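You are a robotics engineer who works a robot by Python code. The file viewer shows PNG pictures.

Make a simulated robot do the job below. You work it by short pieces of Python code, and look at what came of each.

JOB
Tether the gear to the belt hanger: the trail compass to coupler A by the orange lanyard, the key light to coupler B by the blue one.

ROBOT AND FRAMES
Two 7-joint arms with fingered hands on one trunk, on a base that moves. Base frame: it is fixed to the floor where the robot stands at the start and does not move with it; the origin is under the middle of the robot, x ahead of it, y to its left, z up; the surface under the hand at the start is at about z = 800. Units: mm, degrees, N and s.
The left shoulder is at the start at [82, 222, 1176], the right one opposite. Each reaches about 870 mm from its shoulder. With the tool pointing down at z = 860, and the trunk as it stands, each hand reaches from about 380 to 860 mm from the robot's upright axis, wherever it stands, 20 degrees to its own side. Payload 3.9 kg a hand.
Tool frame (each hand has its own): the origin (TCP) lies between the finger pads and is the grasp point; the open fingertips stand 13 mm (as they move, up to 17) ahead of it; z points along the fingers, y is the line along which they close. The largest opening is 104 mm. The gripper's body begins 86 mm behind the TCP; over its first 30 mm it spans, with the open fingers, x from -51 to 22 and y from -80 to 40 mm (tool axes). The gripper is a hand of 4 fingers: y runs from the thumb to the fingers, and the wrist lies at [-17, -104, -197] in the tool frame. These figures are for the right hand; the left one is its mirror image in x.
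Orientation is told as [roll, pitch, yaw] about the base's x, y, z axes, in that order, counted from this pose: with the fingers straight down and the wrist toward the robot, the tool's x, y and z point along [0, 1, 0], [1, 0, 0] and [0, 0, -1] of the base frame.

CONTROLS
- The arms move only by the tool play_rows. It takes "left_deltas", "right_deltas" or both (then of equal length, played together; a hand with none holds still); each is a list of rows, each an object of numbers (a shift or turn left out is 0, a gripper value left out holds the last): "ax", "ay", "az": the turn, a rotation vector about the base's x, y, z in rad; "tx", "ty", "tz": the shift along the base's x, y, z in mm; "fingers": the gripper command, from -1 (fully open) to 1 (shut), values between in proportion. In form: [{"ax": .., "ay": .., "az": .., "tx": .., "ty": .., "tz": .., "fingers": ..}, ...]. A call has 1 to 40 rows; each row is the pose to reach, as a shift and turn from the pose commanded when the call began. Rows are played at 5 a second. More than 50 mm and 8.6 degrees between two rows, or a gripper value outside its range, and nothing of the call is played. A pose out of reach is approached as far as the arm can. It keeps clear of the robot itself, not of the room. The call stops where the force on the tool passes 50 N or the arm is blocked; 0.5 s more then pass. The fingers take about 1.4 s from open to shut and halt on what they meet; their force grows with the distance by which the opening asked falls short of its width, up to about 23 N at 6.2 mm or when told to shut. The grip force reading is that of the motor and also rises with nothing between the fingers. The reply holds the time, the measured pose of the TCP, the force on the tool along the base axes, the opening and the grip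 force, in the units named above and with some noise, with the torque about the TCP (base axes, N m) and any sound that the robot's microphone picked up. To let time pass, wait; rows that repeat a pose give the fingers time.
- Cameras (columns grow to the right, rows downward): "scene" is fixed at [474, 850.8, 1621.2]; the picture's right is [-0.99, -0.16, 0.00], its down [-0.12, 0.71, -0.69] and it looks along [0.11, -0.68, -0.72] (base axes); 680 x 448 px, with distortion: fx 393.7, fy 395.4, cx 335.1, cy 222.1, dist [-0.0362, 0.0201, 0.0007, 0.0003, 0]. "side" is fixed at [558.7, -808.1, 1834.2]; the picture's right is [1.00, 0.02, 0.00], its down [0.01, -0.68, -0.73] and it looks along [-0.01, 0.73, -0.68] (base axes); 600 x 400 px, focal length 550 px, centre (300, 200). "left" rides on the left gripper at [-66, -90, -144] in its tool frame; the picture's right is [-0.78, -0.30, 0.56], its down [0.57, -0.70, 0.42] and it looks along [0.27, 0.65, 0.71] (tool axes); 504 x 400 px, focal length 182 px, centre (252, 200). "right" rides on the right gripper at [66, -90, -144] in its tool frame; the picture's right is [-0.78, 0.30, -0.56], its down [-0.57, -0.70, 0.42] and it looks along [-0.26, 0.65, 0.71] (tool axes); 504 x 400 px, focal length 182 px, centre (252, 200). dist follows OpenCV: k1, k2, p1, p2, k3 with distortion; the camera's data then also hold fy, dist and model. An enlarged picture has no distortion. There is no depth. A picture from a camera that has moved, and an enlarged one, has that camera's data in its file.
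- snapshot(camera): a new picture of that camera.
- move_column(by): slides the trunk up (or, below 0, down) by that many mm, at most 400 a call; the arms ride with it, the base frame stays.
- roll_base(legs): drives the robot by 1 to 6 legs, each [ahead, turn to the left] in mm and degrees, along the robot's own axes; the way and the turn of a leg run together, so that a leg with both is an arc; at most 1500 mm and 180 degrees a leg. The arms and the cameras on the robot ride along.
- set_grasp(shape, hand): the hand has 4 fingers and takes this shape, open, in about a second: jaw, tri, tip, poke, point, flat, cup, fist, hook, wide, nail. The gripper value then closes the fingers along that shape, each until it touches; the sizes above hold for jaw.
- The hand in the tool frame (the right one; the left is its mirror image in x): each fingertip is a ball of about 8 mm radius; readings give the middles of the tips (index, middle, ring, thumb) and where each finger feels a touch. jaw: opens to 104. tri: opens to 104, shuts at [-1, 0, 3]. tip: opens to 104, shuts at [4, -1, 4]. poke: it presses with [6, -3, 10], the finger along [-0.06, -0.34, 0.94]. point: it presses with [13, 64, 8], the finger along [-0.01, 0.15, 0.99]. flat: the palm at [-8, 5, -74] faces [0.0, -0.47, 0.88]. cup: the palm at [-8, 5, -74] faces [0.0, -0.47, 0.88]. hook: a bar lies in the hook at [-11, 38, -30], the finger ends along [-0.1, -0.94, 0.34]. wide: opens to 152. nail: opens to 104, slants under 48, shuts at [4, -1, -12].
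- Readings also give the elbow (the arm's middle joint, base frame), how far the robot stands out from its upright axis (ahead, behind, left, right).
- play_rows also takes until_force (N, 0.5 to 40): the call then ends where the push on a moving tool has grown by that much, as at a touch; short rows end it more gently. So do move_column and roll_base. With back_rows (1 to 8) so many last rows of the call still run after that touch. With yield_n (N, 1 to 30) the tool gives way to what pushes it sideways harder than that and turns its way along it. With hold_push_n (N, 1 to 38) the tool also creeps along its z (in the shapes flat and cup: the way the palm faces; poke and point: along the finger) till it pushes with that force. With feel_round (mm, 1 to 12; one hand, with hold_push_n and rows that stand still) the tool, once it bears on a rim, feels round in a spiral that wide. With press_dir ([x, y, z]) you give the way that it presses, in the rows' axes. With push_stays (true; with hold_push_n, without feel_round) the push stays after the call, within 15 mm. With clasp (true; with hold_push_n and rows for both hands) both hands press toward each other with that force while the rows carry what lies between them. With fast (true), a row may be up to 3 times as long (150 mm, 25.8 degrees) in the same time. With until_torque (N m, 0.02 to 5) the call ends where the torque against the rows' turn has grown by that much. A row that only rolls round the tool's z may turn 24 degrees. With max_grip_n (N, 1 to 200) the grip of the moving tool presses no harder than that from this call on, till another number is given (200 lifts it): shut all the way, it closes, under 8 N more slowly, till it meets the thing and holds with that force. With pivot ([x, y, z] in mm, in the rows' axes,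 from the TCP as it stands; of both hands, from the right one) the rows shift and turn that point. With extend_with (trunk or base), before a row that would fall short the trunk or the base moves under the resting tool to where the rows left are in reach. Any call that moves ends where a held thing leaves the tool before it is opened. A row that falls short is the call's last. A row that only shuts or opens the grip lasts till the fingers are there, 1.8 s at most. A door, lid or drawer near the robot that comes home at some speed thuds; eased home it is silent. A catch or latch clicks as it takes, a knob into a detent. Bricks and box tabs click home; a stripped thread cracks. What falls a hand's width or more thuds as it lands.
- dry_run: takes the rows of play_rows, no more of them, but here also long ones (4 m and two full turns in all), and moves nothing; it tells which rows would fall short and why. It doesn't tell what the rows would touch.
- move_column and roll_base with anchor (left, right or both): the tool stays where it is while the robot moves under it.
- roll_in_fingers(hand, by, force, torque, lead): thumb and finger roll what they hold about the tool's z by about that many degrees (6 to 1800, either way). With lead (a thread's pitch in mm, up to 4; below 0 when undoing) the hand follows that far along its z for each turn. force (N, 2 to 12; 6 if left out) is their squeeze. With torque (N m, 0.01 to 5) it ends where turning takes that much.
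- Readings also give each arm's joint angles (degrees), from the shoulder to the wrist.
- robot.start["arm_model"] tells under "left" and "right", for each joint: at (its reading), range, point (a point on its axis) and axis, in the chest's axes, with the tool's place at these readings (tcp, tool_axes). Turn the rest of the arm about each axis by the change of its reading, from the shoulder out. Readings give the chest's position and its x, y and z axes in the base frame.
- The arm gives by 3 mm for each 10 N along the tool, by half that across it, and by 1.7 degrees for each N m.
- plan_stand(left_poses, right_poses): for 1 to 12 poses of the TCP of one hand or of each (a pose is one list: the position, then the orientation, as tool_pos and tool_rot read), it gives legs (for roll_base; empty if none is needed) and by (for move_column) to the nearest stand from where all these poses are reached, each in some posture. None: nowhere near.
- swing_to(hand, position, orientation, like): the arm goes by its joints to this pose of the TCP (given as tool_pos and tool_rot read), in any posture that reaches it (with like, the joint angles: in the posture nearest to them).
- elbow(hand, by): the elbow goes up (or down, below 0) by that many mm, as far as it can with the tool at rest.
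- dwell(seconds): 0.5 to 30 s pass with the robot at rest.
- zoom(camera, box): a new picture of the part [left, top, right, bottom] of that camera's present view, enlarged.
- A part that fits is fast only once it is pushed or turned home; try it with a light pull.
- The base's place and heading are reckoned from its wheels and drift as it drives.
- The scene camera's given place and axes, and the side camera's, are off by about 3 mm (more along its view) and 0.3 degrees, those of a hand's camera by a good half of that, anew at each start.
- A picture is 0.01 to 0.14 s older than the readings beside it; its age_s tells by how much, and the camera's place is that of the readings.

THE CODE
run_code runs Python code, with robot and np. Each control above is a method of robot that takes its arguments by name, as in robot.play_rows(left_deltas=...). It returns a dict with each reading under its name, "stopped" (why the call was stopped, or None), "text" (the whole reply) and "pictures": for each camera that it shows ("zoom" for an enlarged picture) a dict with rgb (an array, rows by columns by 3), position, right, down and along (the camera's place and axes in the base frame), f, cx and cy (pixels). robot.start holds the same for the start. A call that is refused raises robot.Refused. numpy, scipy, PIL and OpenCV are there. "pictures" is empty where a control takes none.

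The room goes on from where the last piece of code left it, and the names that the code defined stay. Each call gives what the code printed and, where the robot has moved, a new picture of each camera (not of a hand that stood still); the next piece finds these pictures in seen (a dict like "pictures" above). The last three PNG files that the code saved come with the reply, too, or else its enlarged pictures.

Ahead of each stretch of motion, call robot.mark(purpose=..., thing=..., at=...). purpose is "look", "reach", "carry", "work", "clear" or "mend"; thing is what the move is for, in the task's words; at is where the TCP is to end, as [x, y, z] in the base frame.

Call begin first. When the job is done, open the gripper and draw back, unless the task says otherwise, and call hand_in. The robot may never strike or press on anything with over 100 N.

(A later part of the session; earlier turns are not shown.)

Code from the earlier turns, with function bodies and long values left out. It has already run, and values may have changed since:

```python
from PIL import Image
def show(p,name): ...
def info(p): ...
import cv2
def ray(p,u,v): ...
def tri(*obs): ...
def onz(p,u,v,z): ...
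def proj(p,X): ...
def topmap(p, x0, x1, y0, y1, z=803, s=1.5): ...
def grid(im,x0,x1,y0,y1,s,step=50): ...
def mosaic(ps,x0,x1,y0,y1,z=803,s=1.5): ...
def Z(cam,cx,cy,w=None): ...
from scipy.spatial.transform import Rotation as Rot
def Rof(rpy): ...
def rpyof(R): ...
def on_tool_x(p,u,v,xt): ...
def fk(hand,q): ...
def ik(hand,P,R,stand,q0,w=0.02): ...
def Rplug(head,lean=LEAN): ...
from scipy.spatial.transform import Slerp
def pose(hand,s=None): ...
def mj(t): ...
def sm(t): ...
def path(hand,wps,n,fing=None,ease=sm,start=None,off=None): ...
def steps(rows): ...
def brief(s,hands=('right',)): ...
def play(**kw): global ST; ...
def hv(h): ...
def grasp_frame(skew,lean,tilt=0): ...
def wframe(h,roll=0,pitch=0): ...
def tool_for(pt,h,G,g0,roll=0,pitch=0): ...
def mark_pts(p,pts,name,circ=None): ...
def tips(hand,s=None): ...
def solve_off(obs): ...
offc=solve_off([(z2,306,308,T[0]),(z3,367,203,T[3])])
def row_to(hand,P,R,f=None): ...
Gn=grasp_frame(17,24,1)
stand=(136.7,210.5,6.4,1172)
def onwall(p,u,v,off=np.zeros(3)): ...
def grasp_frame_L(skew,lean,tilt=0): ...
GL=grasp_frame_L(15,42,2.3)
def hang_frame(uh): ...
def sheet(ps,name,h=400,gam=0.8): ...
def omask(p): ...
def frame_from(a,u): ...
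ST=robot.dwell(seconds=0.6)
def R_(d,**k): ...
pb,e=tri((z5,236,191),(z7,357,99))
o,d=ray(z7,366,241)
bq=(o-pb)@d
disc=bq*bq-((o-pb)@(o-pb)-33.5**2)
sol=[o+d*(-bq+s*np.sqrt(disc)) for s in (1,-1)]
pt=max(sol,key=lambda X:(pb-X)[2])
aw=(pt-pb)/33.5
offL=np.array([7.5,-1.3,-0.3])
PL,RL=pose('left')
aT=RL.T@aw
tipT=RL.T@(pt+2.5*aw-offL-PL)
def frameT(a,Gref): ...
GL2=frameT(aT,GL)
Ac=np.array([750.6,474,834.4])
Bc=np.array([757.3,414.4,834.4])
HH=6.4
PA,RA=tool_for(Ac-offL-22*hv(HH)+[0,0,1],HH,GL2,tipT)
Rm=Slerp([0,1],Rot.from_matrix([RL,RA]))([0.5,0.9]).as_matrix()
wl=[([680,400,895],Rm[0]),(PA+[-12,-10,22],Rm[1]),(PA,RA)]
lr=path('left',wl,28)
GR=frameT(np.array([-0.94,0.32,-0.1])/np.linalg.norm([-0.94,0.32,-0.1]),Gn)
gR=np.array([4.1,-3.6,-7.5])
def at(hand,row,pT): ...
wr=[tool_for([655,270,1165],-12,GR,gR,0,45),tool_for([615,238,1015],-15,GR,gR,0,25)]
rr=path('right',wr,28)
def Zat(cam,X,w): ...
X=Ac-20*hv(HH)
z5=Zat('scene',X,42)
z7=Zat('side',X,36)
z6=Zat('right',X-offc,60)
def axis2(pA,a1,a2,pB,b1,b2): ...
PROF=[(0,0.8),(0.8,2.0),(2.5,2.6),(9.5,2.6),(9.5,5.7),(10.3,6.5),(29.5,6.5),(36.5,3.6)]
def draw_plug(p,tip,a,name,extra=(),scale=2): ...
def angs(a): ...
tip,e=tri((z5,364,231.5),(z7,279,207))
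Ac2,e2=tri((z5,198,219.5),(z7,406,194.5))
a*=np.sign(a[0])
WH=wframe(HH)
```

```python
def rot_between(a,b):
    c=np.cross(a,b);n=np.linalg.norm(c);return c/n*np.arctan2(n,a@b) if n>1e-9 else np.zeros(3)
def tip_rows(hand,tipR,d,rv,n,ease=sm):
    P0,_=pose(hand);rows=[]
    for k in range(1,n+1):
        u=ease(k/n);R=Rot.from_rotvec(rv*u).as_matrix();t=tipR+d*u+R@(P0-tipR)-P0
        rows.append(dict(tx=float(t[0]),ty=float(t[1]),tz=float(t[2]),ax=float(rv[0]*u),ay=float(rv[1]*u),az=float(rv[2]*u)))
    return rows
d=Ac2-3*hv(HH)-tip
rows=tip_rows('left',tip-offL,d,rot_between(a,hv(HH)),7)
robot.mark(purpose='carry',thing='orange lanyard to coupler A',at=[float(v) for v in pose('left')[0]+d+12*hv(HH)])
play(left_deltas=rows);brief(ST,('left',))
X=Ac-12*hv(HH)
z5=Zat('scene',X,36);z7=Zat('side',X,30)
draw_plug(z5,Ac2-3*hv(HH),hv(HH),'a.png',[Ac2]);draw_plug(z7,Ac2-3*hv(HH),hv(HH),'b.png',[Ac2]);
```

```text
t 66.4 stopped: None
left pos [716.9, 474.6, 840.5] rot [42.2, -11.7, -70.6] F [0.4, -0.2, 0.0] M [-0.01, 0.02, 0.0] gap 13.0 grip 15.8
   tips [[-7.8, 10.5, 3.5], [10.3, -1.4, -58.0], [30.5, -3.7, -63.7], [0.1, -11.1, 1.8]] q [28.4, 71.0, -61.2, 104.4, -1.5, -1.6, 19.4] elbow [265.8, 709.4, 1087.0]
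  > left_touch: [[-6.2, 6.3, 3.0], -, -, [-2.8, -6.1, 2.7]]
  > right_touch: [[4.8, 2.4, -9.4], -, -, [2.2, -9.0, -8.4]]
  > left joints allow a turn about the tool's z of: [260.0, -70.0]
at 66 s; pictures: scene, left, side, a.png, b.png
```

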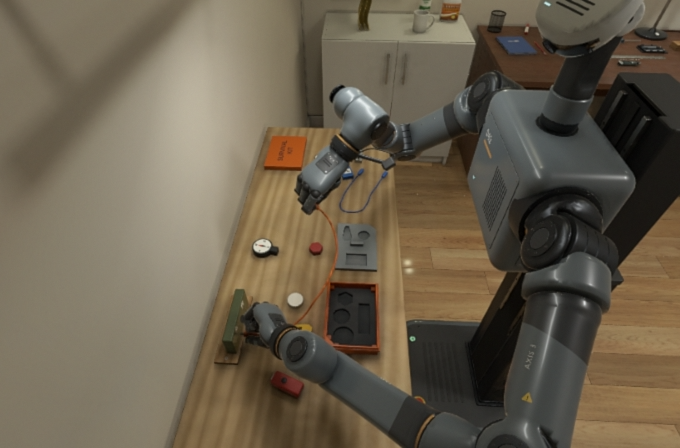

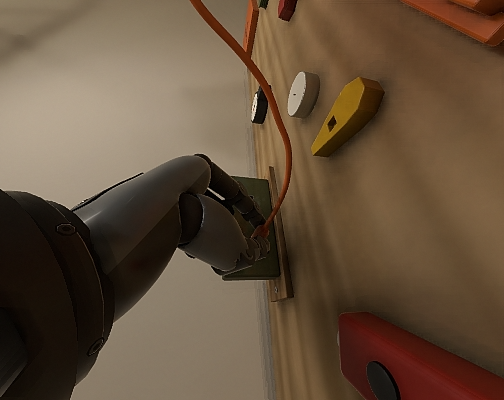

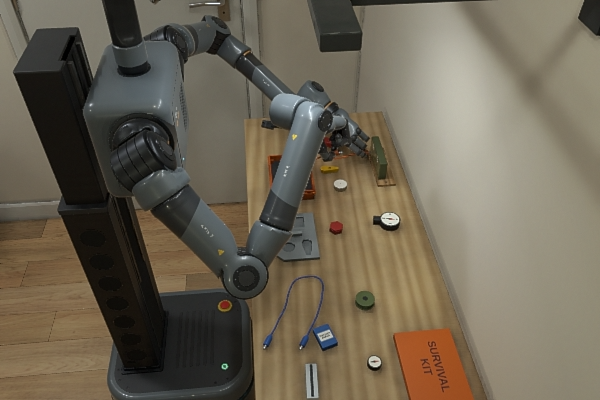

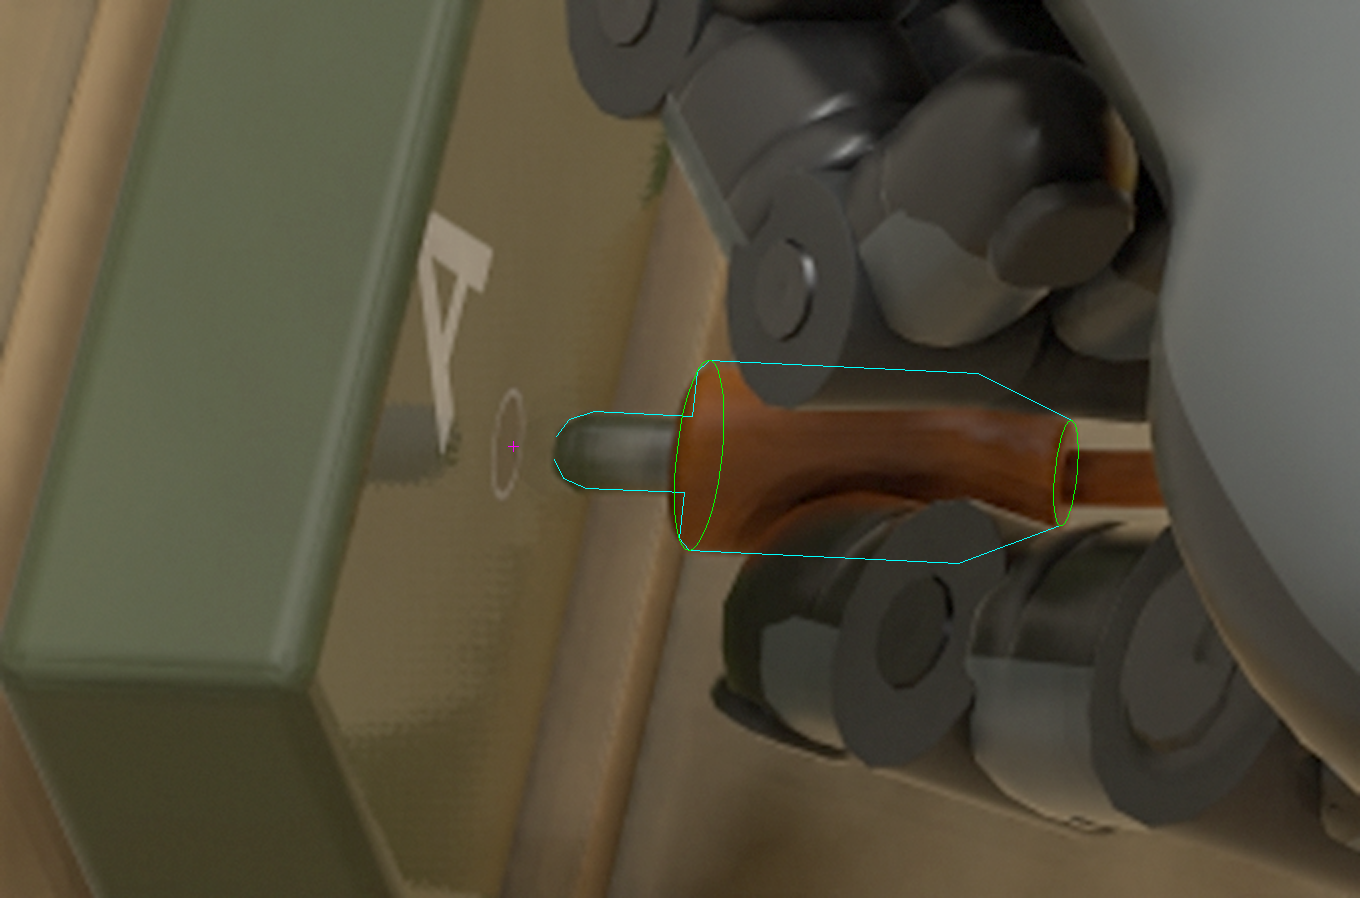

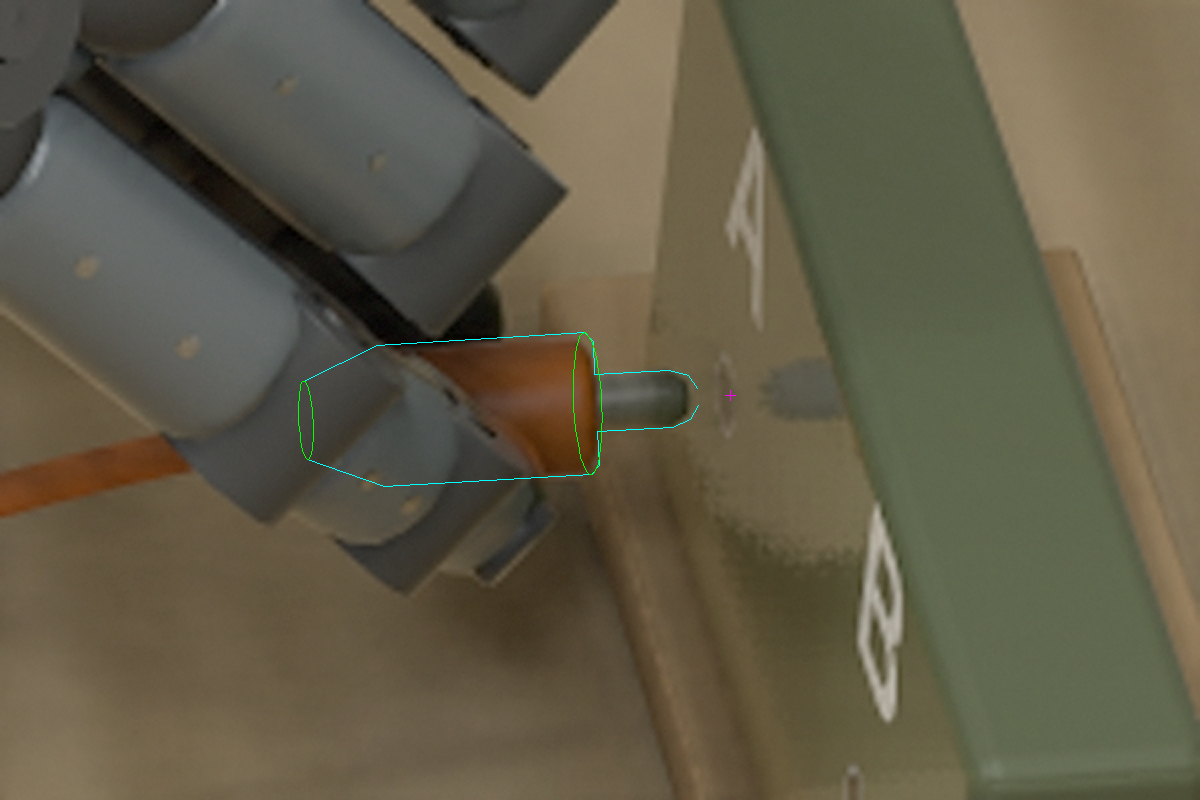

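```python
robot.mark(purpose='work',thing='orange lanyard into coupler A',at=[float(v) for v in pose('left')[0]+13*hv(HH)])
rows=[R_(hv(HH)*s) for s in np.arange(1.5,18.1,1.5)]
play(left_deltas=rows,until_force=12);brief(ST,('left',))
z5=Zat('scene',X,36);z7=Zat('side',X,30)
draw_plug(z5,Ac2+9*hv(HH),hv(HH),'a.png',[Ac2]);draw_plug(z7,Ac2+9*hv(HH),hv(HH),'b.png',[Ac2]);
```

```text
t 69.2 stopped: None
left pos [730.7, 475.3, 841.4] rot [42.1, -11.7, -70.7] F [-8.0, -0.2, -0.9] M [-0.02, 0.05, 0.03] gap 14.6 grip 16.3
   tips [[-8.7, 10.3, 2.4], [10.3, -1.4, -58.0], [30.5, -3.7, -63.7], [-0.6, -11.9, 1.7]] q [32.5, 70.0, -64.3, 101.4, -0.1, -0.6, 19.8] elbow [278.1, 702.3, 1089.4]
  > left_touch: [[-6.2, 6.1, 3.4], -, -, [-2.1, -5.6, 2.6]]
  > right_touch: [[4.4, 1.8, -9.4], -, -, [2.3, -9.3, -8.1]]
  > left joints allow a turn about the tool's z of: [260.0, -70.0]
  > heard: snap
at 69 s; pictures: scene, left, side, a.png, b.png
```

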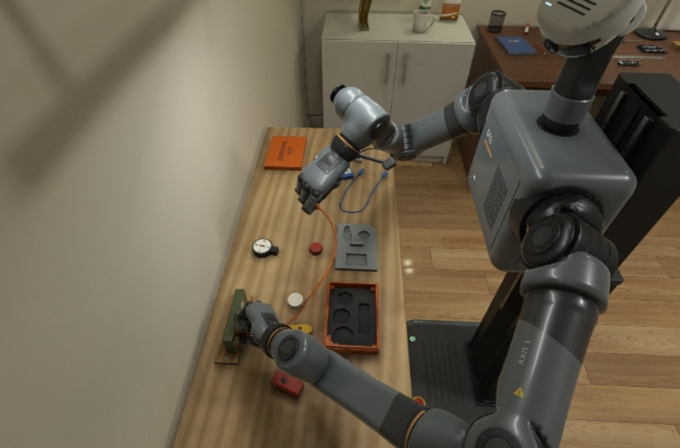

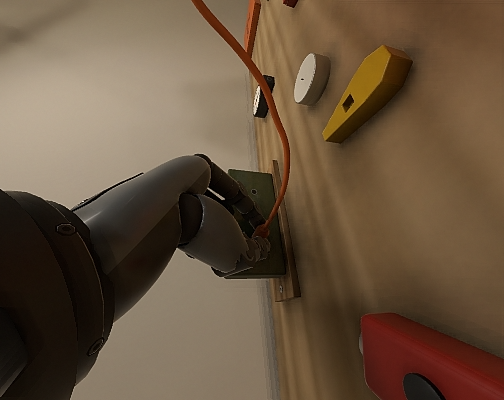

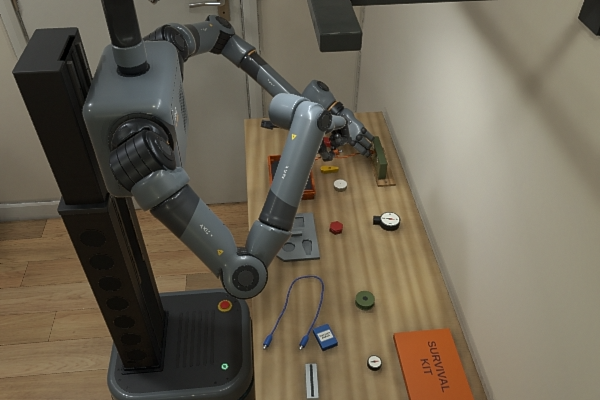

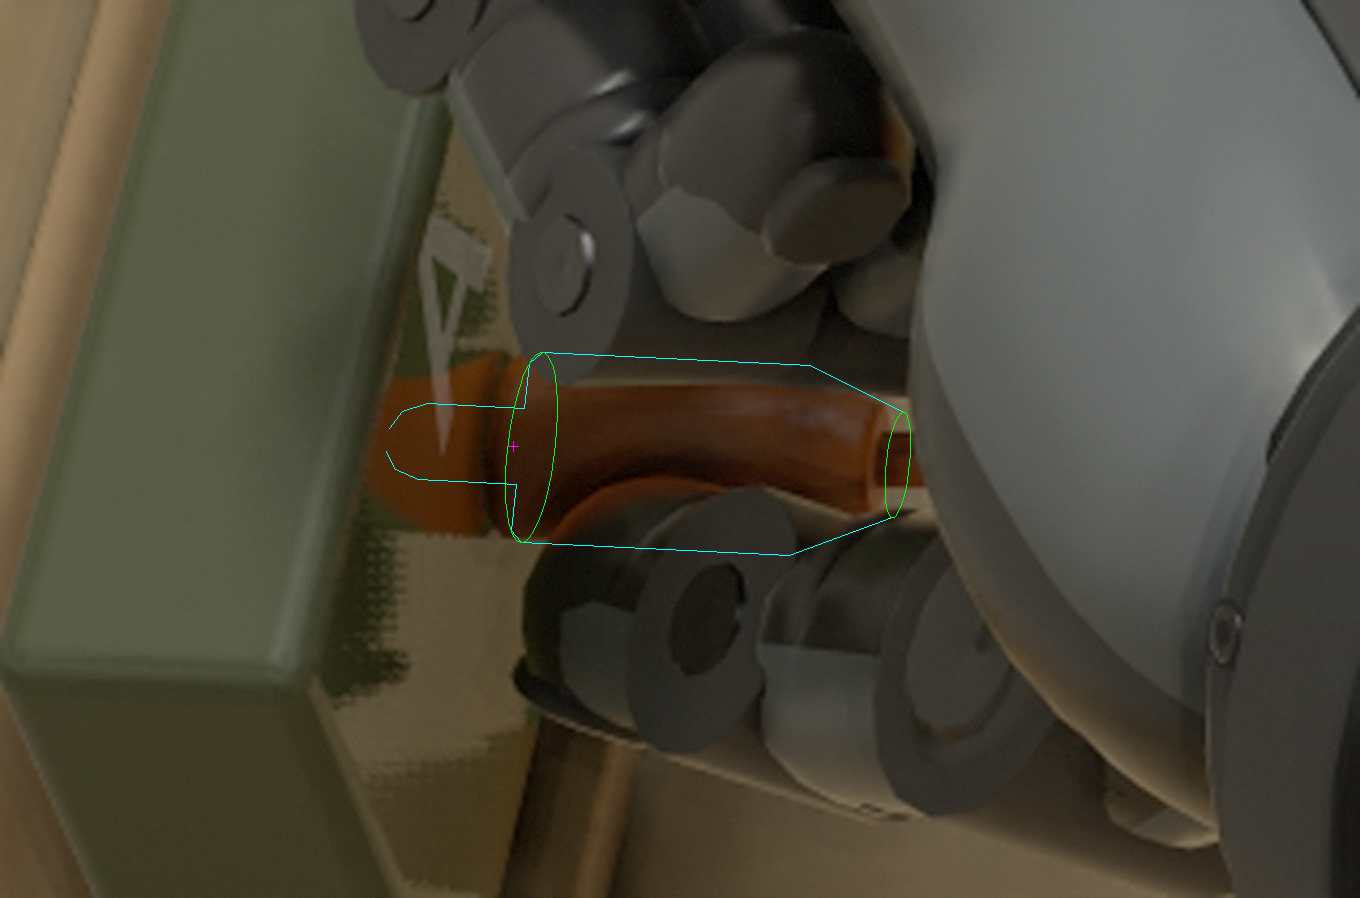

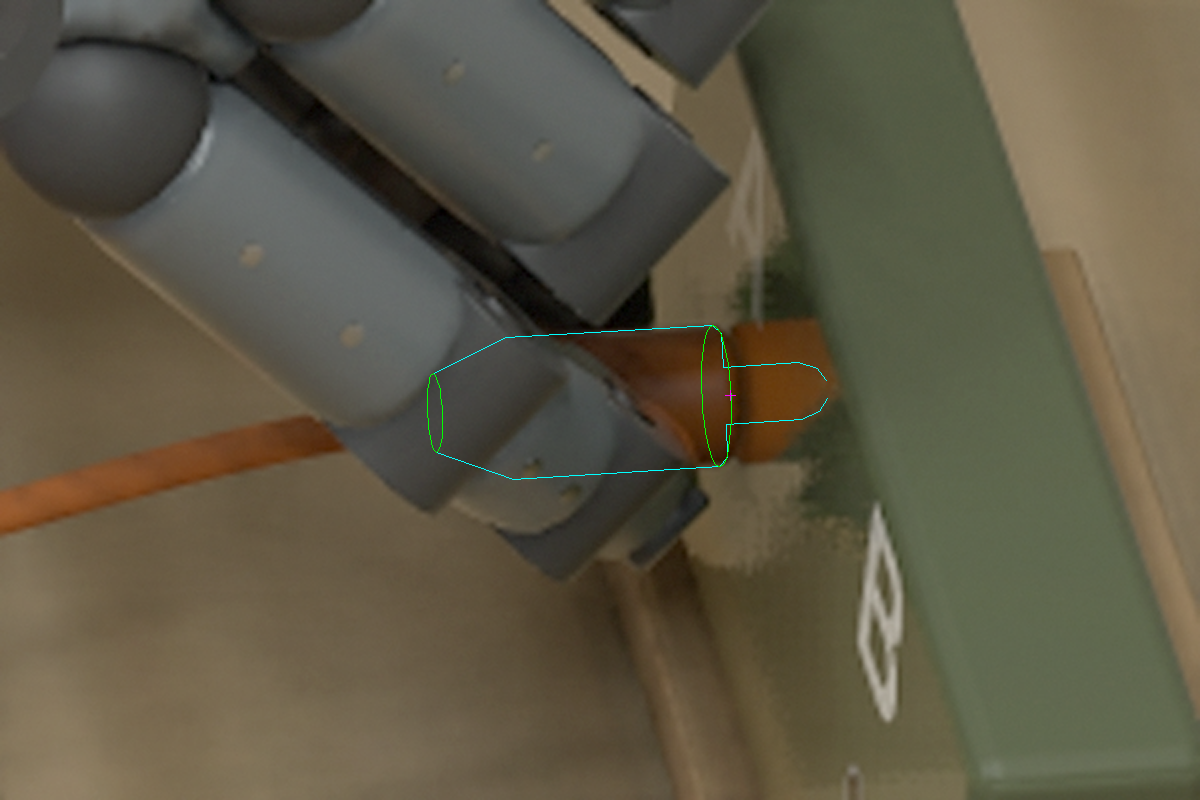

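```python
rows=[R_(-hv(HH)*s) for s in (2.5,5,6.5,7,7,7,7)]
play(left_deltas=rows);brief(ST,('left',))
z5=Zat('scene',X,36)
draw_plug(z5,Ac2+9.5*hv(HH),hv(HH),'a.png',[Ac2],1);
```

```text
t 70.7 stopped: None
left pos [729.7, 475.2, 841.0] rot [42.4, -11.6, -71.0] F [3.1, -1.0, -0.7] M [0.01, -0.04, 0.01] gap 14.6 grip 16.6
   tips [[-8.7, 10.3, 2.4], [10.3, -1.4, -58.0], [30.5, -3.7, -63.7], [1.1, -11.0, 0.9]] q [31.4, 70.2, -63.3, 101.9, -0.5, -0.4, 19.4] elbow [274.3, 704.1, 1089.9]
  > left_touch: [[-5.0, 6.4, 1.7], -, -, [-1.2, -5.6, 2.4]]
  > right_touch: [[5.9, 1.9, -9.7], -, -, [3.1, -9.3, -8.1]]
  > left joints allow a turn about the tool's z of: [260.0, -70.0]
at 71 s; pictures: scene, side, a.png
```

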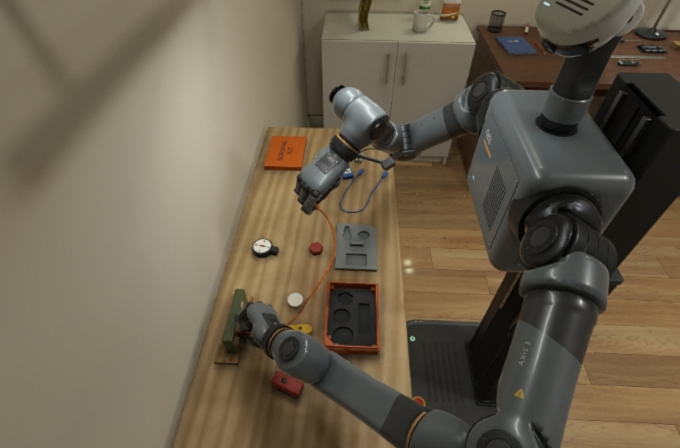

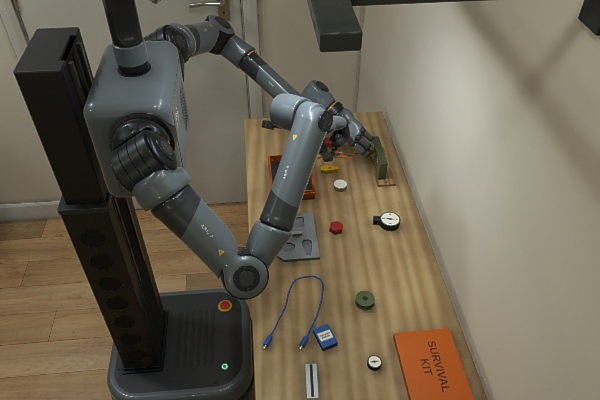

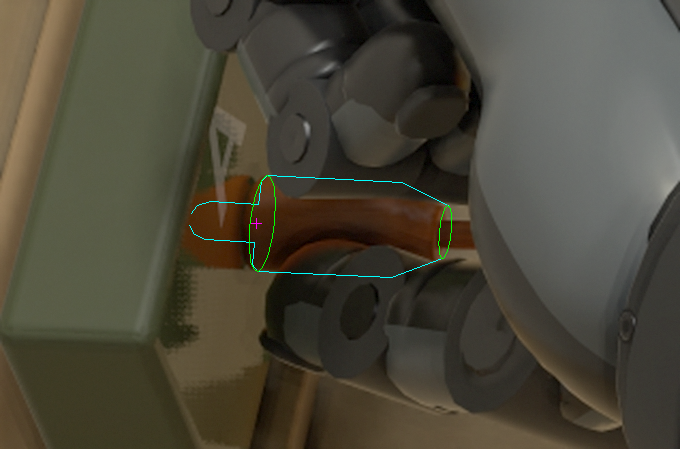

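```python
def hand_model(hand,kind,gap=12):
    w=gap/2+8
    if kind=='nail': idx=[(7.8,w-3,-12,8),(8.5,w+13,-16,10),(10,42,-37,11),(12,35,-80,12)];th=[(1,-w-2,-13,8),(0,-w-19,-17,10),(2,-45,-42,13),(5,-38,-85,17)]
    else: idx=[(8+w/16,w-1,4,8),(10,0.8*w+12,-11,10),(11,0.45*w+32,-36,11),(12,35,-80,12)];th=[(0,-w-1,3,8),(0,-0.8*w-13,-13,10),(2,-0.4*w-33,-42,13),(5,-38,-85,17)]
    ch=[idx,th,[(-11,-3,-46,8),(-11,7,-27,11),(-11,36,-29,11),(-11,35,-80,12)],[(-30,-7,-54,8),(-32,3,-34,11),(-33,31,-35,11),(-37,33,-80,12)],
        [(12,35,-80,13),(5,-40,-125,20)],[(-38,33,-80,13),(-33,-40,-125,20)],[(-17,-55,-135,42),(-17,-104,-197,55)],[(66,-94,-150,24),(20,-80,-165,10)]]
    pts=[]
    for c in ch:
        c=np.array(c,float)
        for i in range(len(c)-1):
            for u in np.linspace(0,1,7): pts.append(c[i]*(1-u)+c[i+1]*u)
    pts=np.array(pts)
    if hand=='left':pts[:,0]*=-1
    return pts
def placed(m,P,R): return np.c_[P+m[:,:3]@R.T,m[:,3]]
def clear(a,b):
    D=np.linalg.norm(a[:,None,:3]-b[None,:,:3],axis=2)-a[:,None,3]-b[None,:,3];i,j=np.unravel_index(D.argmin(),D.shape);return D.min().round(1),a[i,:3].round(0),b[j,:3].round(0)
def wallgap(a): return ((np.array([897-8,0,0])-a[:,:3])@hv(6.4)-a[:,3]).min().round(1)
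Cs=np.array([733.7,216,808.3]);Cc=np.array([777.3,212.1,811.]);HC=-5.1
gN=np.array([4.1,-3.4,-9.0])
for lean in (24,30):
    Gn=grasp_frame(17,lean,1);Pr_,Rr_=tool_for(Cs-offc-14*hv(HC),HC,Gn,gN)
    A_=placed(hand_model('right','nail',6),Pr_,Rr_)
    for h,ll in ((-5,0),(0,-4),(8,-4),(8,-8)):
        Pl,Rl=tool_for(Cc-offL+2*hv(h),h,grasp_frame_L(8.5,ll,1),np.array([-5,-1.3,4]))
        B_=placed(hand_model('left','tip',54),Pl,Rl);print(lean,h,ll,clear(A_,B_),'wall',wallgap(B_),'reach',np.linalg.norm(Pl+Rl@[17,-104,-197]-[193,440,1175]).round(0))
zc=Zat('scene',[770,212,812],60)
rim=[onz(zc,*uv,819) for uv in [(212,222),(440,215)]]
mark_pts(zc,[np.array([777.3,212.1,819])+27*hv(h) for h in range(0,360,30)]+[Cs],'a.png')
```

```text
24 -5 0 (np.float64(11.3), array([730., 239., 895.]), array([770., 251., 900.])) wall 9.9 reach 629.0
24 0 -4 (np.float64(10.8), array([744., 238., 852.]), array([771., 259., 852.])) wall 5.3 reach 633.0
24 8 -4 (np.float64(5.8), array([744., 238., 852.]), array([765., 259., 852.])) wall 20.3 reach 618.0
24 8 -8 (np.float64(8.1), array([744., 238., 852.]), array([768., 259., 852.])) wall 6.5 reach 631.0
30 -5 0 (np.float64(14.3), array([739., 239., 855.]), array([772., 258., 864.])) wall 9.9 reach 629.0
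30 0 -4 (np.float64(14.1), array([739., 239., 855.]), array([771., 258., 864.])) wall 5.3 reach 633.0
30 8 -4 (np.float64(9.0), array([739., 239., 855.]), array([765., 258., 864.])) wall 20.3 reach 618.0
30 8 -8 (np.float64(11.6), array([739., 239., 855.]), array([768., 259., 852.])) wall 6.5 reach 631.0
at 71 s; pictures: a.png
```

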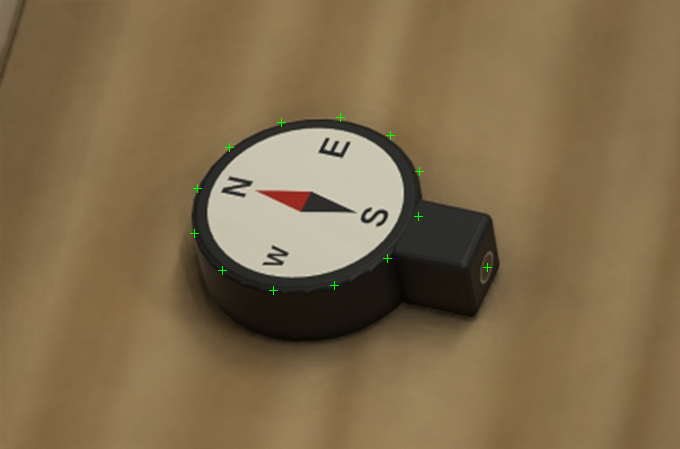

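```python
GLc=grasp_frame_L(8.5,0,1);gLc=np.array([-5,-1.3,4])
PLc,RLc=tool_for(Cc-offL+2*hv(3),3,GLc,gLc)
Gn=grasp_frame(17,30,1.5);gB=np.array([4.3,-3.5,-12.5])   # between the ball centres
pr_=Cs-offc-37*hv(HC);pr_[2]=824
PRc,RRc=tool_for(pr_,HC,Gn,gB)
PL,RL=pose('left')
Rm=Slerp([0,1],Rot.from_matrix([RL,RLc]))([0.1,0.45,0.85]).as_matrix()
wl=[(PL-9*hv(HH)+[0,0,26],RL),(PL+[-16,-22,62],Rm[0]),([725,365,925],Rm[1]),([755,250,900],Rm[2]),(PLc+[0,0,42],RLc)]
lr=path('left',wl,26)
for k,q in enumerate(lr):q['fingers']=float(np.interp(k,[0,7,20],[0.45,0.45,-0.46]))
wr=[tool_for([640,228,900],-8,Gn,gB,0,-12),(PRc,RRc)]
rr=path('right',wr,26);print(steps(lr),steps(rr))
print(robot.dry_run(right_deltas=rr,left_deltas=lr)['text'])
def at_pose(hand,row):
    P0,Rs=pose(hand);return P0+[row['tx'],row['ty'],row['tz']],Rot.from_rotvec([row['ax'],row['ay'],row['az']]).as_matrix()@Rs
def boxgap(a,c,h,half):
    q=np.abs((a[:,:3]-c)@wframe(h))-half;return (np.linalg.norm(np.maximum(q,0),axis=1)-a[:,3]).min().round(1)
hang_c=(Ac+Bc)/2+10.5*hv(HH)-offL;hang_c[2]=833
for k in range(0,26,2):
    A_=placed(hand_model('right','nail',6),*at_pose('right',rr[k]));B_=placed(hand_model('left','tip',52*(1-lr[k]['fingers'])),*at_pose('left',lr[k]))
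    print(k,clear(A_,B_)[0],'hanger',boxgap(B_,hang_c,HH,np.array([10.5,65,33])),'wall',wallgap(B_))
```

```text
(np.float64(22.0), np.float64(3.5)) (np.float64(12.5), np.float64(1.7))
every row is in reach
left fingertips at the last pose, as now bent (base frame): [[769.0, 202.0, 854.0], [786.0, 219.0, 915.0], [804.0, 225.0, 921.0], [774.0, 225.0, 856.0]]
right fingertips at the last pose, as now bent (base frame): [[688.0, 233.0, 824.0], [678.0, 216.0, 867.0], [690.0, 209.0, 882.0], [687.0, 210.0, 825.0]]
0 193.2 hanger 5.0 wall 89.6
2 182.2 hanger 8.6 wall 93.2
4 162.7 hanger 14.3 wall 98.5
6 131.4 hanger 30.7 wall 103.1
8 101.5 hanger 44.3 wall 101.7
10 73.6 hanger 53.2 wall 95.9
12 51.6 hanger 54.8 wall 88.8
14 29.0 hanger 56.0 wall 80.6
16 34.5 hanger 71.0 wall 71.0
18 46.1 hanger 87.2 wall 59.0
20 39.5 hanger 96.0 wall 47.4
22 34.4 hanger 103.8 wall 33.2
24 32.5 hanger 107.8 wall 25.6
at 71 s; pictures: scene, side
```

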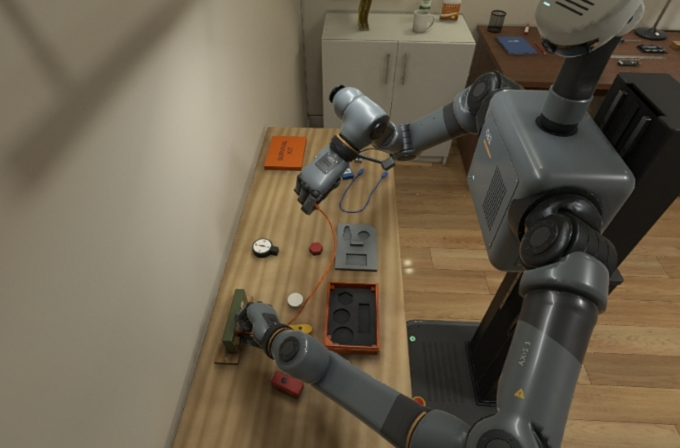

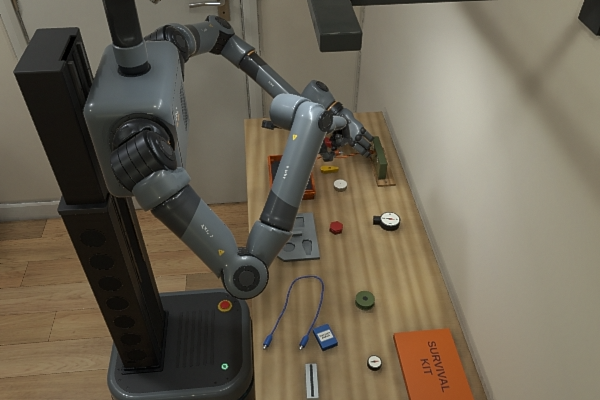

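```python
q=np.array(ST['right_joint angles'])
for k in range(1,26,3):
    q,e,el=ik('right',*at_pose('right',rr[k]),stand,q,w=2)
    print(k,round(e,1),q.round(0),el.round(0))
robot.mark(purpose='clear',thing='orange lanyard at coupler A',at=[712,440,910])
play(left_deltas=[R_(1.8*hv(HH)),R_(1.8*hv(HH),fingers=0.45)]);brief(ST,('left',))
PL,RL=pose('left')
wl=[(PL-9*hv(HH)+[0,0,26],RL),(PL+[-16,-30,70],Slerp([0,1],Rot.from_matrix([RL,RLc]))(0.15).as_matrix())]
lr=path('left',wl,20);rr=path('right',wr,20)
robot.mark(purpose='carry',thing='orange lanyard to trail compass',at=[float(v) for v in PRc])
play(left_deltas=lr,right_deltas=rr);brief(ST,('left','right'))
z1=Z('right',250,240,84);z5=Zat('scene',[712,217,812],50);z7=Zat('side',[712,217,812],40)
Image.fromarray(z1['rgb']).save('a.png');Image.fromarray(z5['rgb']).save('b.png');Image.fromarray(z7['rgb']).save('c.png')
```

```text
1 0.1 [  31.   29.  -17.  126. -143.   90.  172.] [423. -97. 969.]
4 0.1 [  28.   29.  -17.  125. -143.   88.  170.] [ 412. -103.  962.]
7 0.1 [  24.   30.  -18.  124. -142.   83.  166.] [ 395. -111.  954.]
10 0.1 [  21.   31.  -19.  120. -141.   76.  161.] [ 378. -118.  946.]
13 0.1 [  18.   31.  -20.  115. -139.   70.  154.] [ 366. -122.  942.]
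16 0.1 [  16.   31.  -22.  112. -140.   61.  149.] [ 353. -126.  937.]
19 0.1 [  14.   31.  -24.  108. -141.   54.  144.] [ 347. -127.  934.]
22 0.1 [  14.   31.  -25.  104. -142.   49.  141.] [ 346. -125.  933.]
25 0.0 [  14.   31.  -25.  103. -142.   47.  139.] [ 345. -124.  932.]
t 72.4 stopped: None
left pos [729.7, 475.5, 840.8] rot [42.3, -11.6, -71.0] F [0.2, 0.3, 0.2] M [0.02, 0.02, -0.02] gap 28.3 grip 0.0
   tips [[-8.8, 21.0, 4.4], [10.3, -3.3, -45.4], [29.9, -6.8, -54.5], [0.4, -22.6, 3.6]] q [31.7, 70.2, -63.6, 101.6, -0.4, -0.2, 19.4] elbow [277.5, 702.7, 1086.5]
  > right_touch: [[5.2, 1.8, -9.4], -, -, [3.0, -8.9, -8.3]]
  > left joints allow a turn about the tool's z of: [260.0, -70.0]
t 76.8 stopped: None
left pos [713.0, 445.5, 910.3] rot [35.9, -10.0, -71.4] F [0.8, 0.3, -1.2] M [-0.01, -0.01, 0.01] gap 29.4 grip 0.1
   tips [[-8.8, 21.0, 4.4], [10.3, -3.3, -45.4], [30.3, -7.4, -54.1], [0.4, -22.6, 3.6]] q [62.0, 82.1, -89.9, 114.3, 11.5, -3.2, 27.5] elbow [303.4, 710.1, 1189.9]
right pos [699.7, 223.0, 816.3] rot [-28.6, -10.0, 70.7] F [-0.2, -0.1, -0.5] M [0.0, 0.0, 0.02] gap 4.8 grip 3.7
   tips [[7.8, 6.7, -11.8], [-10.9, -4.3, -55.2], [-30.3, -6.7, -60.6], [0.0, -14.2, -13.0]] q [14.8, 32.9, -26.1, 103.3, -141.0, 45.8, 141.6] elbow [350.2, -130.6, 940.1]
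  > right_touch: [[5.8, 1.7, -9.0], -, -, [3.5, -8.9, -7.7]]
  > left joints allow a turn about the tool's z of: [270.0, -160.0]
  > right joints allow a turn about the tool's z of: [20.0, -320.0]
at 77 s; pictures: scene, right, left, side, a.png, b.png, c.png
```

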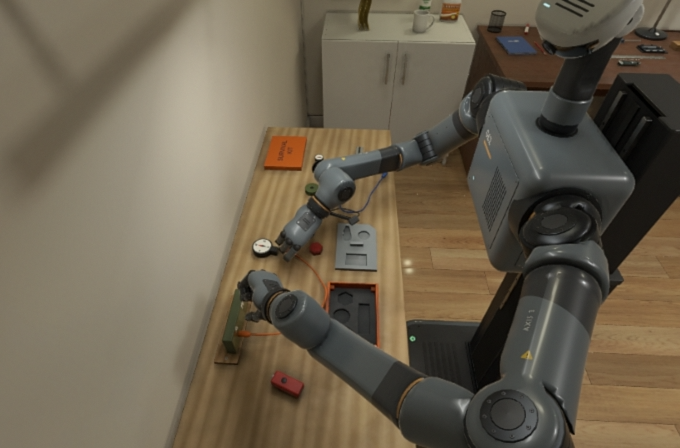

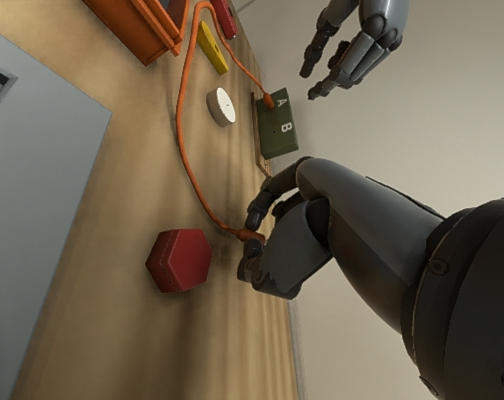

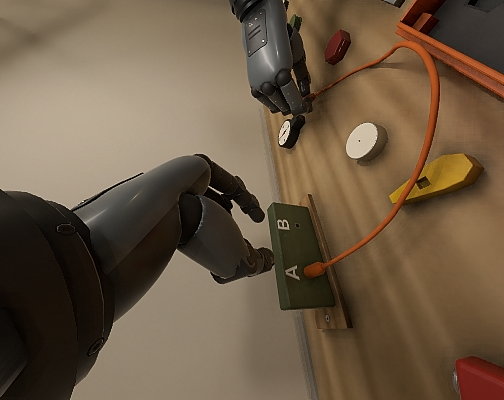

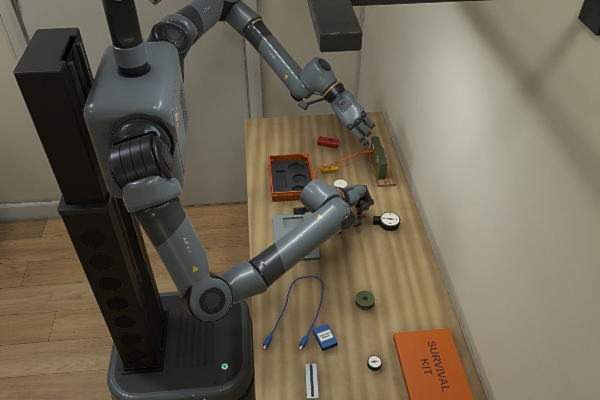

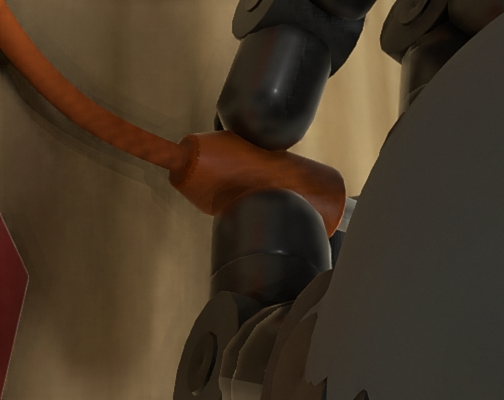

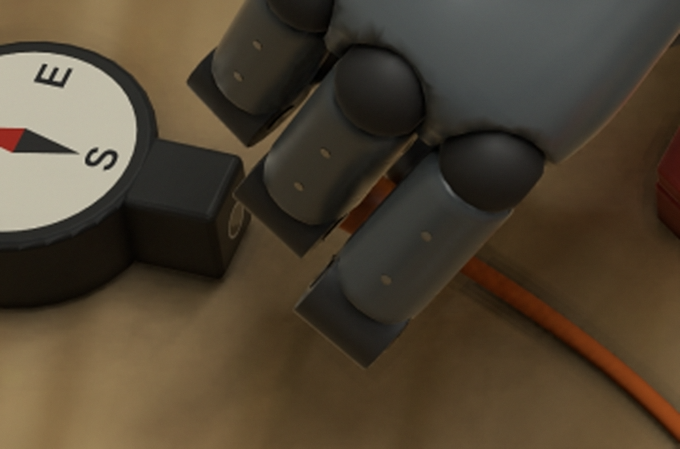

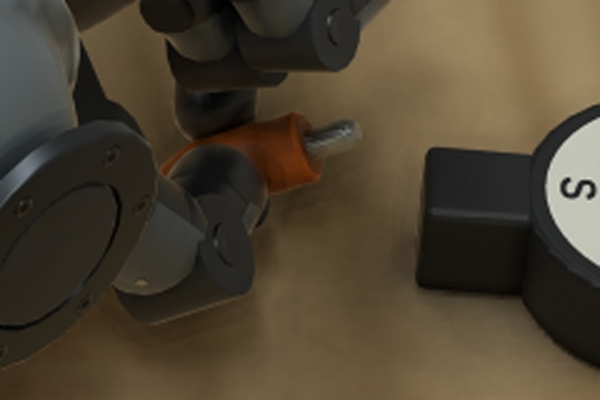

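```python
rows=[dict(tz=-float(z)) for z in (2.5,5,7,8.5,10,11,12,13,14,15,16)]
play(right_deltas=rows,until_force=3.5);brief(ST);print(tips('right'))
z1=Z('right',250,240,84);z5=Zat('scene',[712,217,812],50);z7=Zat('side',[712,217,812],40);z6=Zat('left',[705,217,810],50)
sheet([z1,z6],'a.png');Image.fromarray(z5['rgb']).save('b.png');Image.fromarray(z7['rgb']).save('c.png')
```

```text
t 79.3 stopped: stopped in row 10 (right hand): the force on the tool changed by as much as was asked; the commanded pose now lies on the row's line, as far along as the tool got
right pos [698.8, 223.0, 804.2] rot [-28.5, -10.0, 70.6] F [-0.2, -0.5, 1.1] M [0.0, 0.03, -0.01] gap 4.5 grip 6.3
   tips [[7.8, 6.7, -11.8], [-10.6, -3.6, -57.1], [-30.0, -4.0, -63.4], [0.0, -14.2, -13.0]] q [14.3, 32.3, -26.6, 102.0, -141.3, 44.3, 140.8] elbow [344.7, -127.6, 936.1]
  > right_touch: [[4.7, 2.8, -7.7], -, -, [1.9, -8.0, -8.3]]
  > right joints allow a turn about the tool's z of: [20.0, -320.0]
  > stopped in row 10 (right hand): the force on the tool changed by as much as was asked; the commanded pose now lies on the row's line, as far along as the tool got
[[688.8 232.3 811.9]
 [677.5 216.6 858. ]
 [689.8 209.1 872.5]
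 [687.6 210.  813. ]]
at 79 s; pictures: scene, right, side, a.png, b.png, c.png
```

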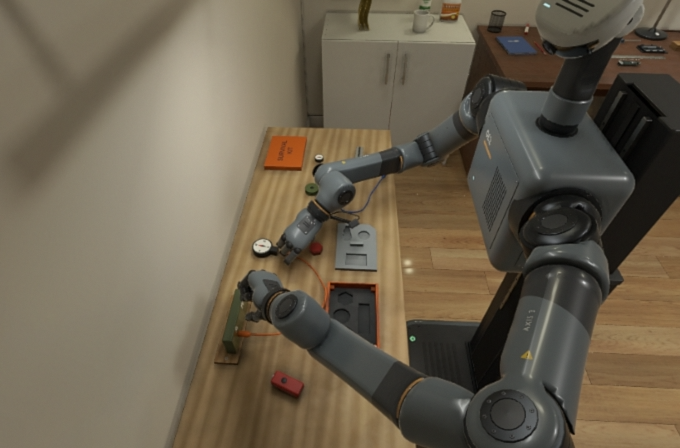

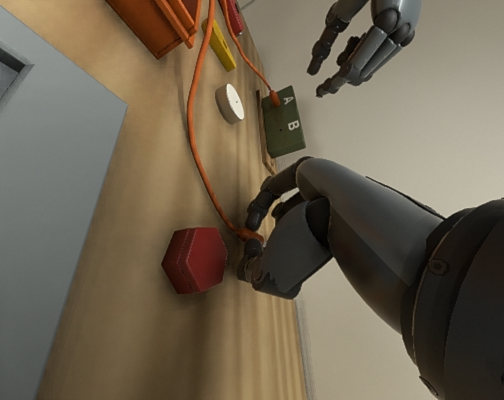

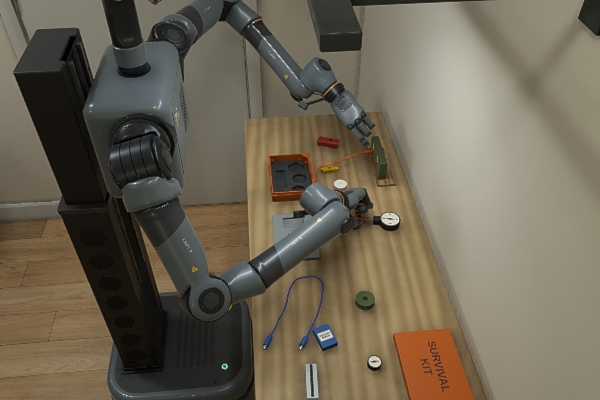

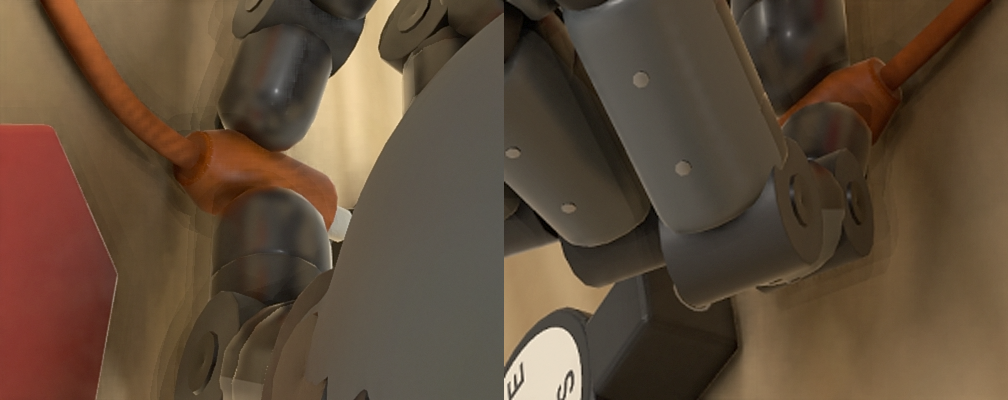

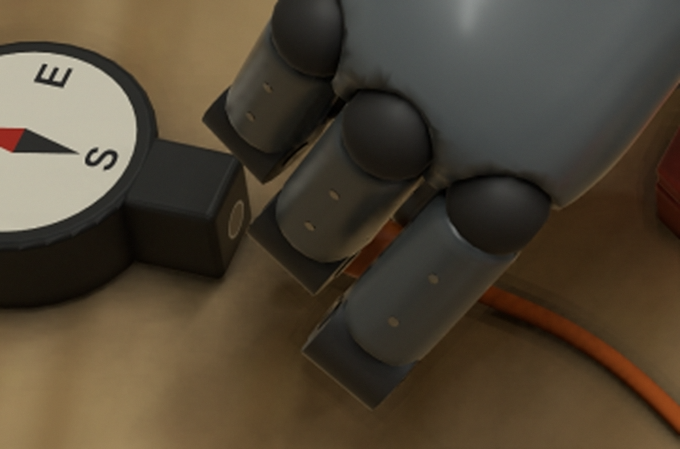

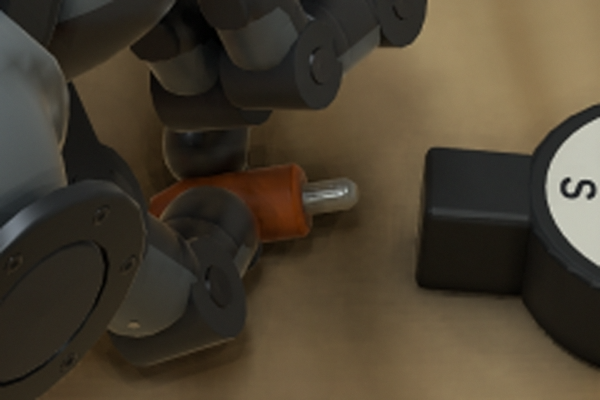

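```python
rv=np.radians(1.5)*hv(HC)
b=dict(tz=-1.0,ax=float(rv[0]),ay=float(rv[1]))
play(right_deltas=[dict(b) for _ in range(6)],hold_push_n=6,press_dir=[0,0,-1]);brief(ST);print(tips('right'))
z1=Z('right',250,240,84);z7=Zat('side',[712,217,812],40);z6=Zat('left',[705,217,810],50)
sheet([z1,z6],'a.png');Image.fromarray(z7['rgb']).save('c.png')
```

```text
t 80.7 stopped: None
right pos [699.4, 223.3, 803.5] rot [-28.5, -11.4, 70.7] F [1.0, 0.9, 4.7] M [0.03, 0.1, -0.04] gap 4.5 grip 9.1
   tips [[7.8, 6.7, -11.8], [-10.6, -3.6, -57.1], [-30.0, -4.0, -63.4], [0.0, -14.2, -13.0]] q [13.6, 32.4, -26.5, 101.6, -140.1, 42.3, 139.8] elbow [343.2, -131.8, 935.9]
  > right_touch: [[5.2, 2.7, -7.6], -, -, [2.0, -8.0, -7.5]]
  > right joints allow a turn about the tool's z of: [20.0, -320.0]
[[689.4 232.4 811.3]
 [677.7 215.6 856.9]
 [689.9 207.8 871.4]
 [688.2 210.1 811.9]]
at 81 s; pictures: scene, side, a.png, c.png
```

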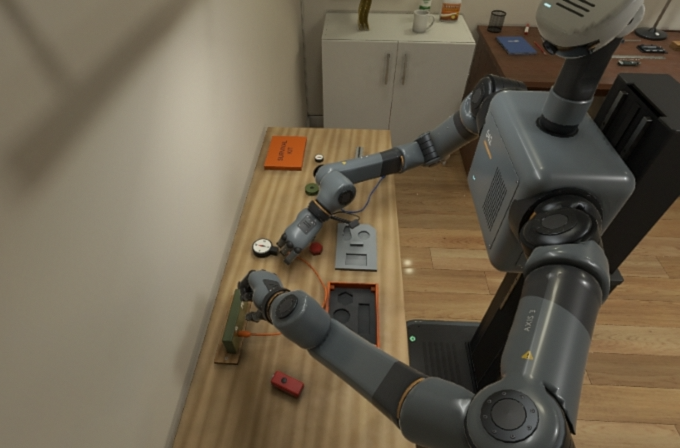

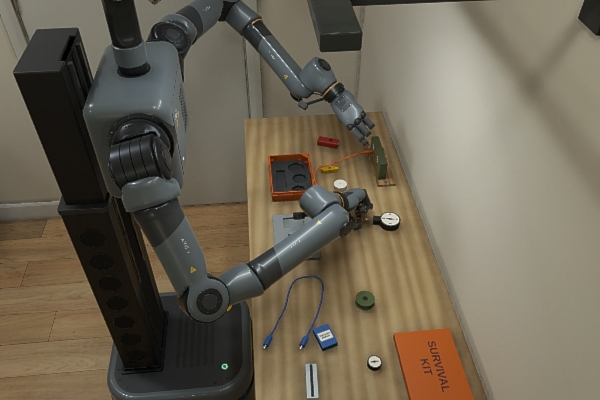

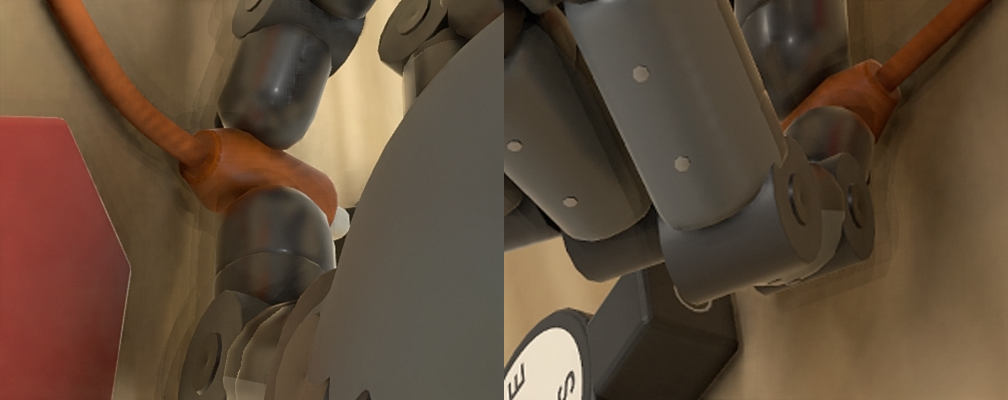

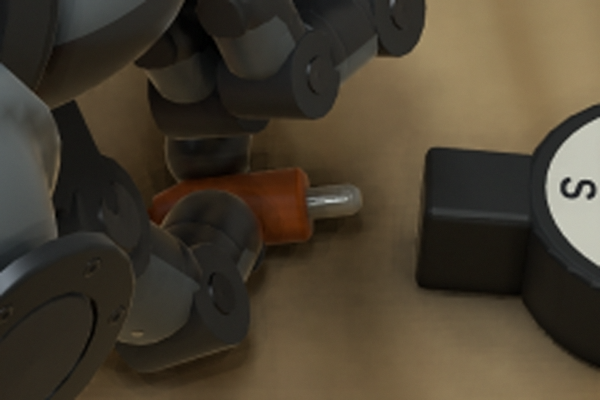

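```python
def shifted(p,off): return {**p,'position':np.array(p['position'])+off}
TR=tips('right')
# offset of the right arm here, from its fingertips in the side picture and knuckle geometry
print('thumb pred',proj(z7,TR[3]+offc),'index pred',proj(z7,TR[0]+offc))
z1c=shifted(z1,offc);z6c=shifted(z6,offL)
s_,e1=tri((z7,347,201),(z1c,336,222));b1,e2=tri((z1c,197,154),(z6c,380,76));b2,e3=tri((z1c,197,154),(z7,152,216))
print(s_,e1,b1,e2,b2,e3)
for b in (b1,b2): print(np.linalg.norm(s_-b).round(1),angs((s_-b)/np.linalg.norm(s_-b)))
a=axis2(z7,(347,201),(220,212),z1c,(336,222),(197,154));a*=np.sign(a[0]);print(angs(a))
tip=s_+2.6*a;WC=wframe(HC);print('tip - socket',WC.T@(tip-Cs))
i1=draw_plug(z1c,tip,a,None,[TR[0]+offc,TR[3]+offc]);i2=draw_plug(z6c,tip,a,None,[Cs,TR[0]+offc]);Image.fromarray(np.hstack([i1,i2])).save('a.png')
draw_plug(z7,tip,a,'b.png',[Cs,TR[0]+offc,TR[3]+offc]);
```

```text
thumb pred [215.5 239.9] index pred [214.  152.5]
[720.3 216.4 812.3] [0.1 0.1] [686.2 218.7 804.5] [0.1 0.1] [686.8 219.4 804.4] [0.5 0.5]
35.1 [-4. 13.]
34.6 [-5.1 13.3]
[-2.2 10.3]
tip - socket [-10.8  -0.7   4.5]
at 81 s; pictures: b.png
```

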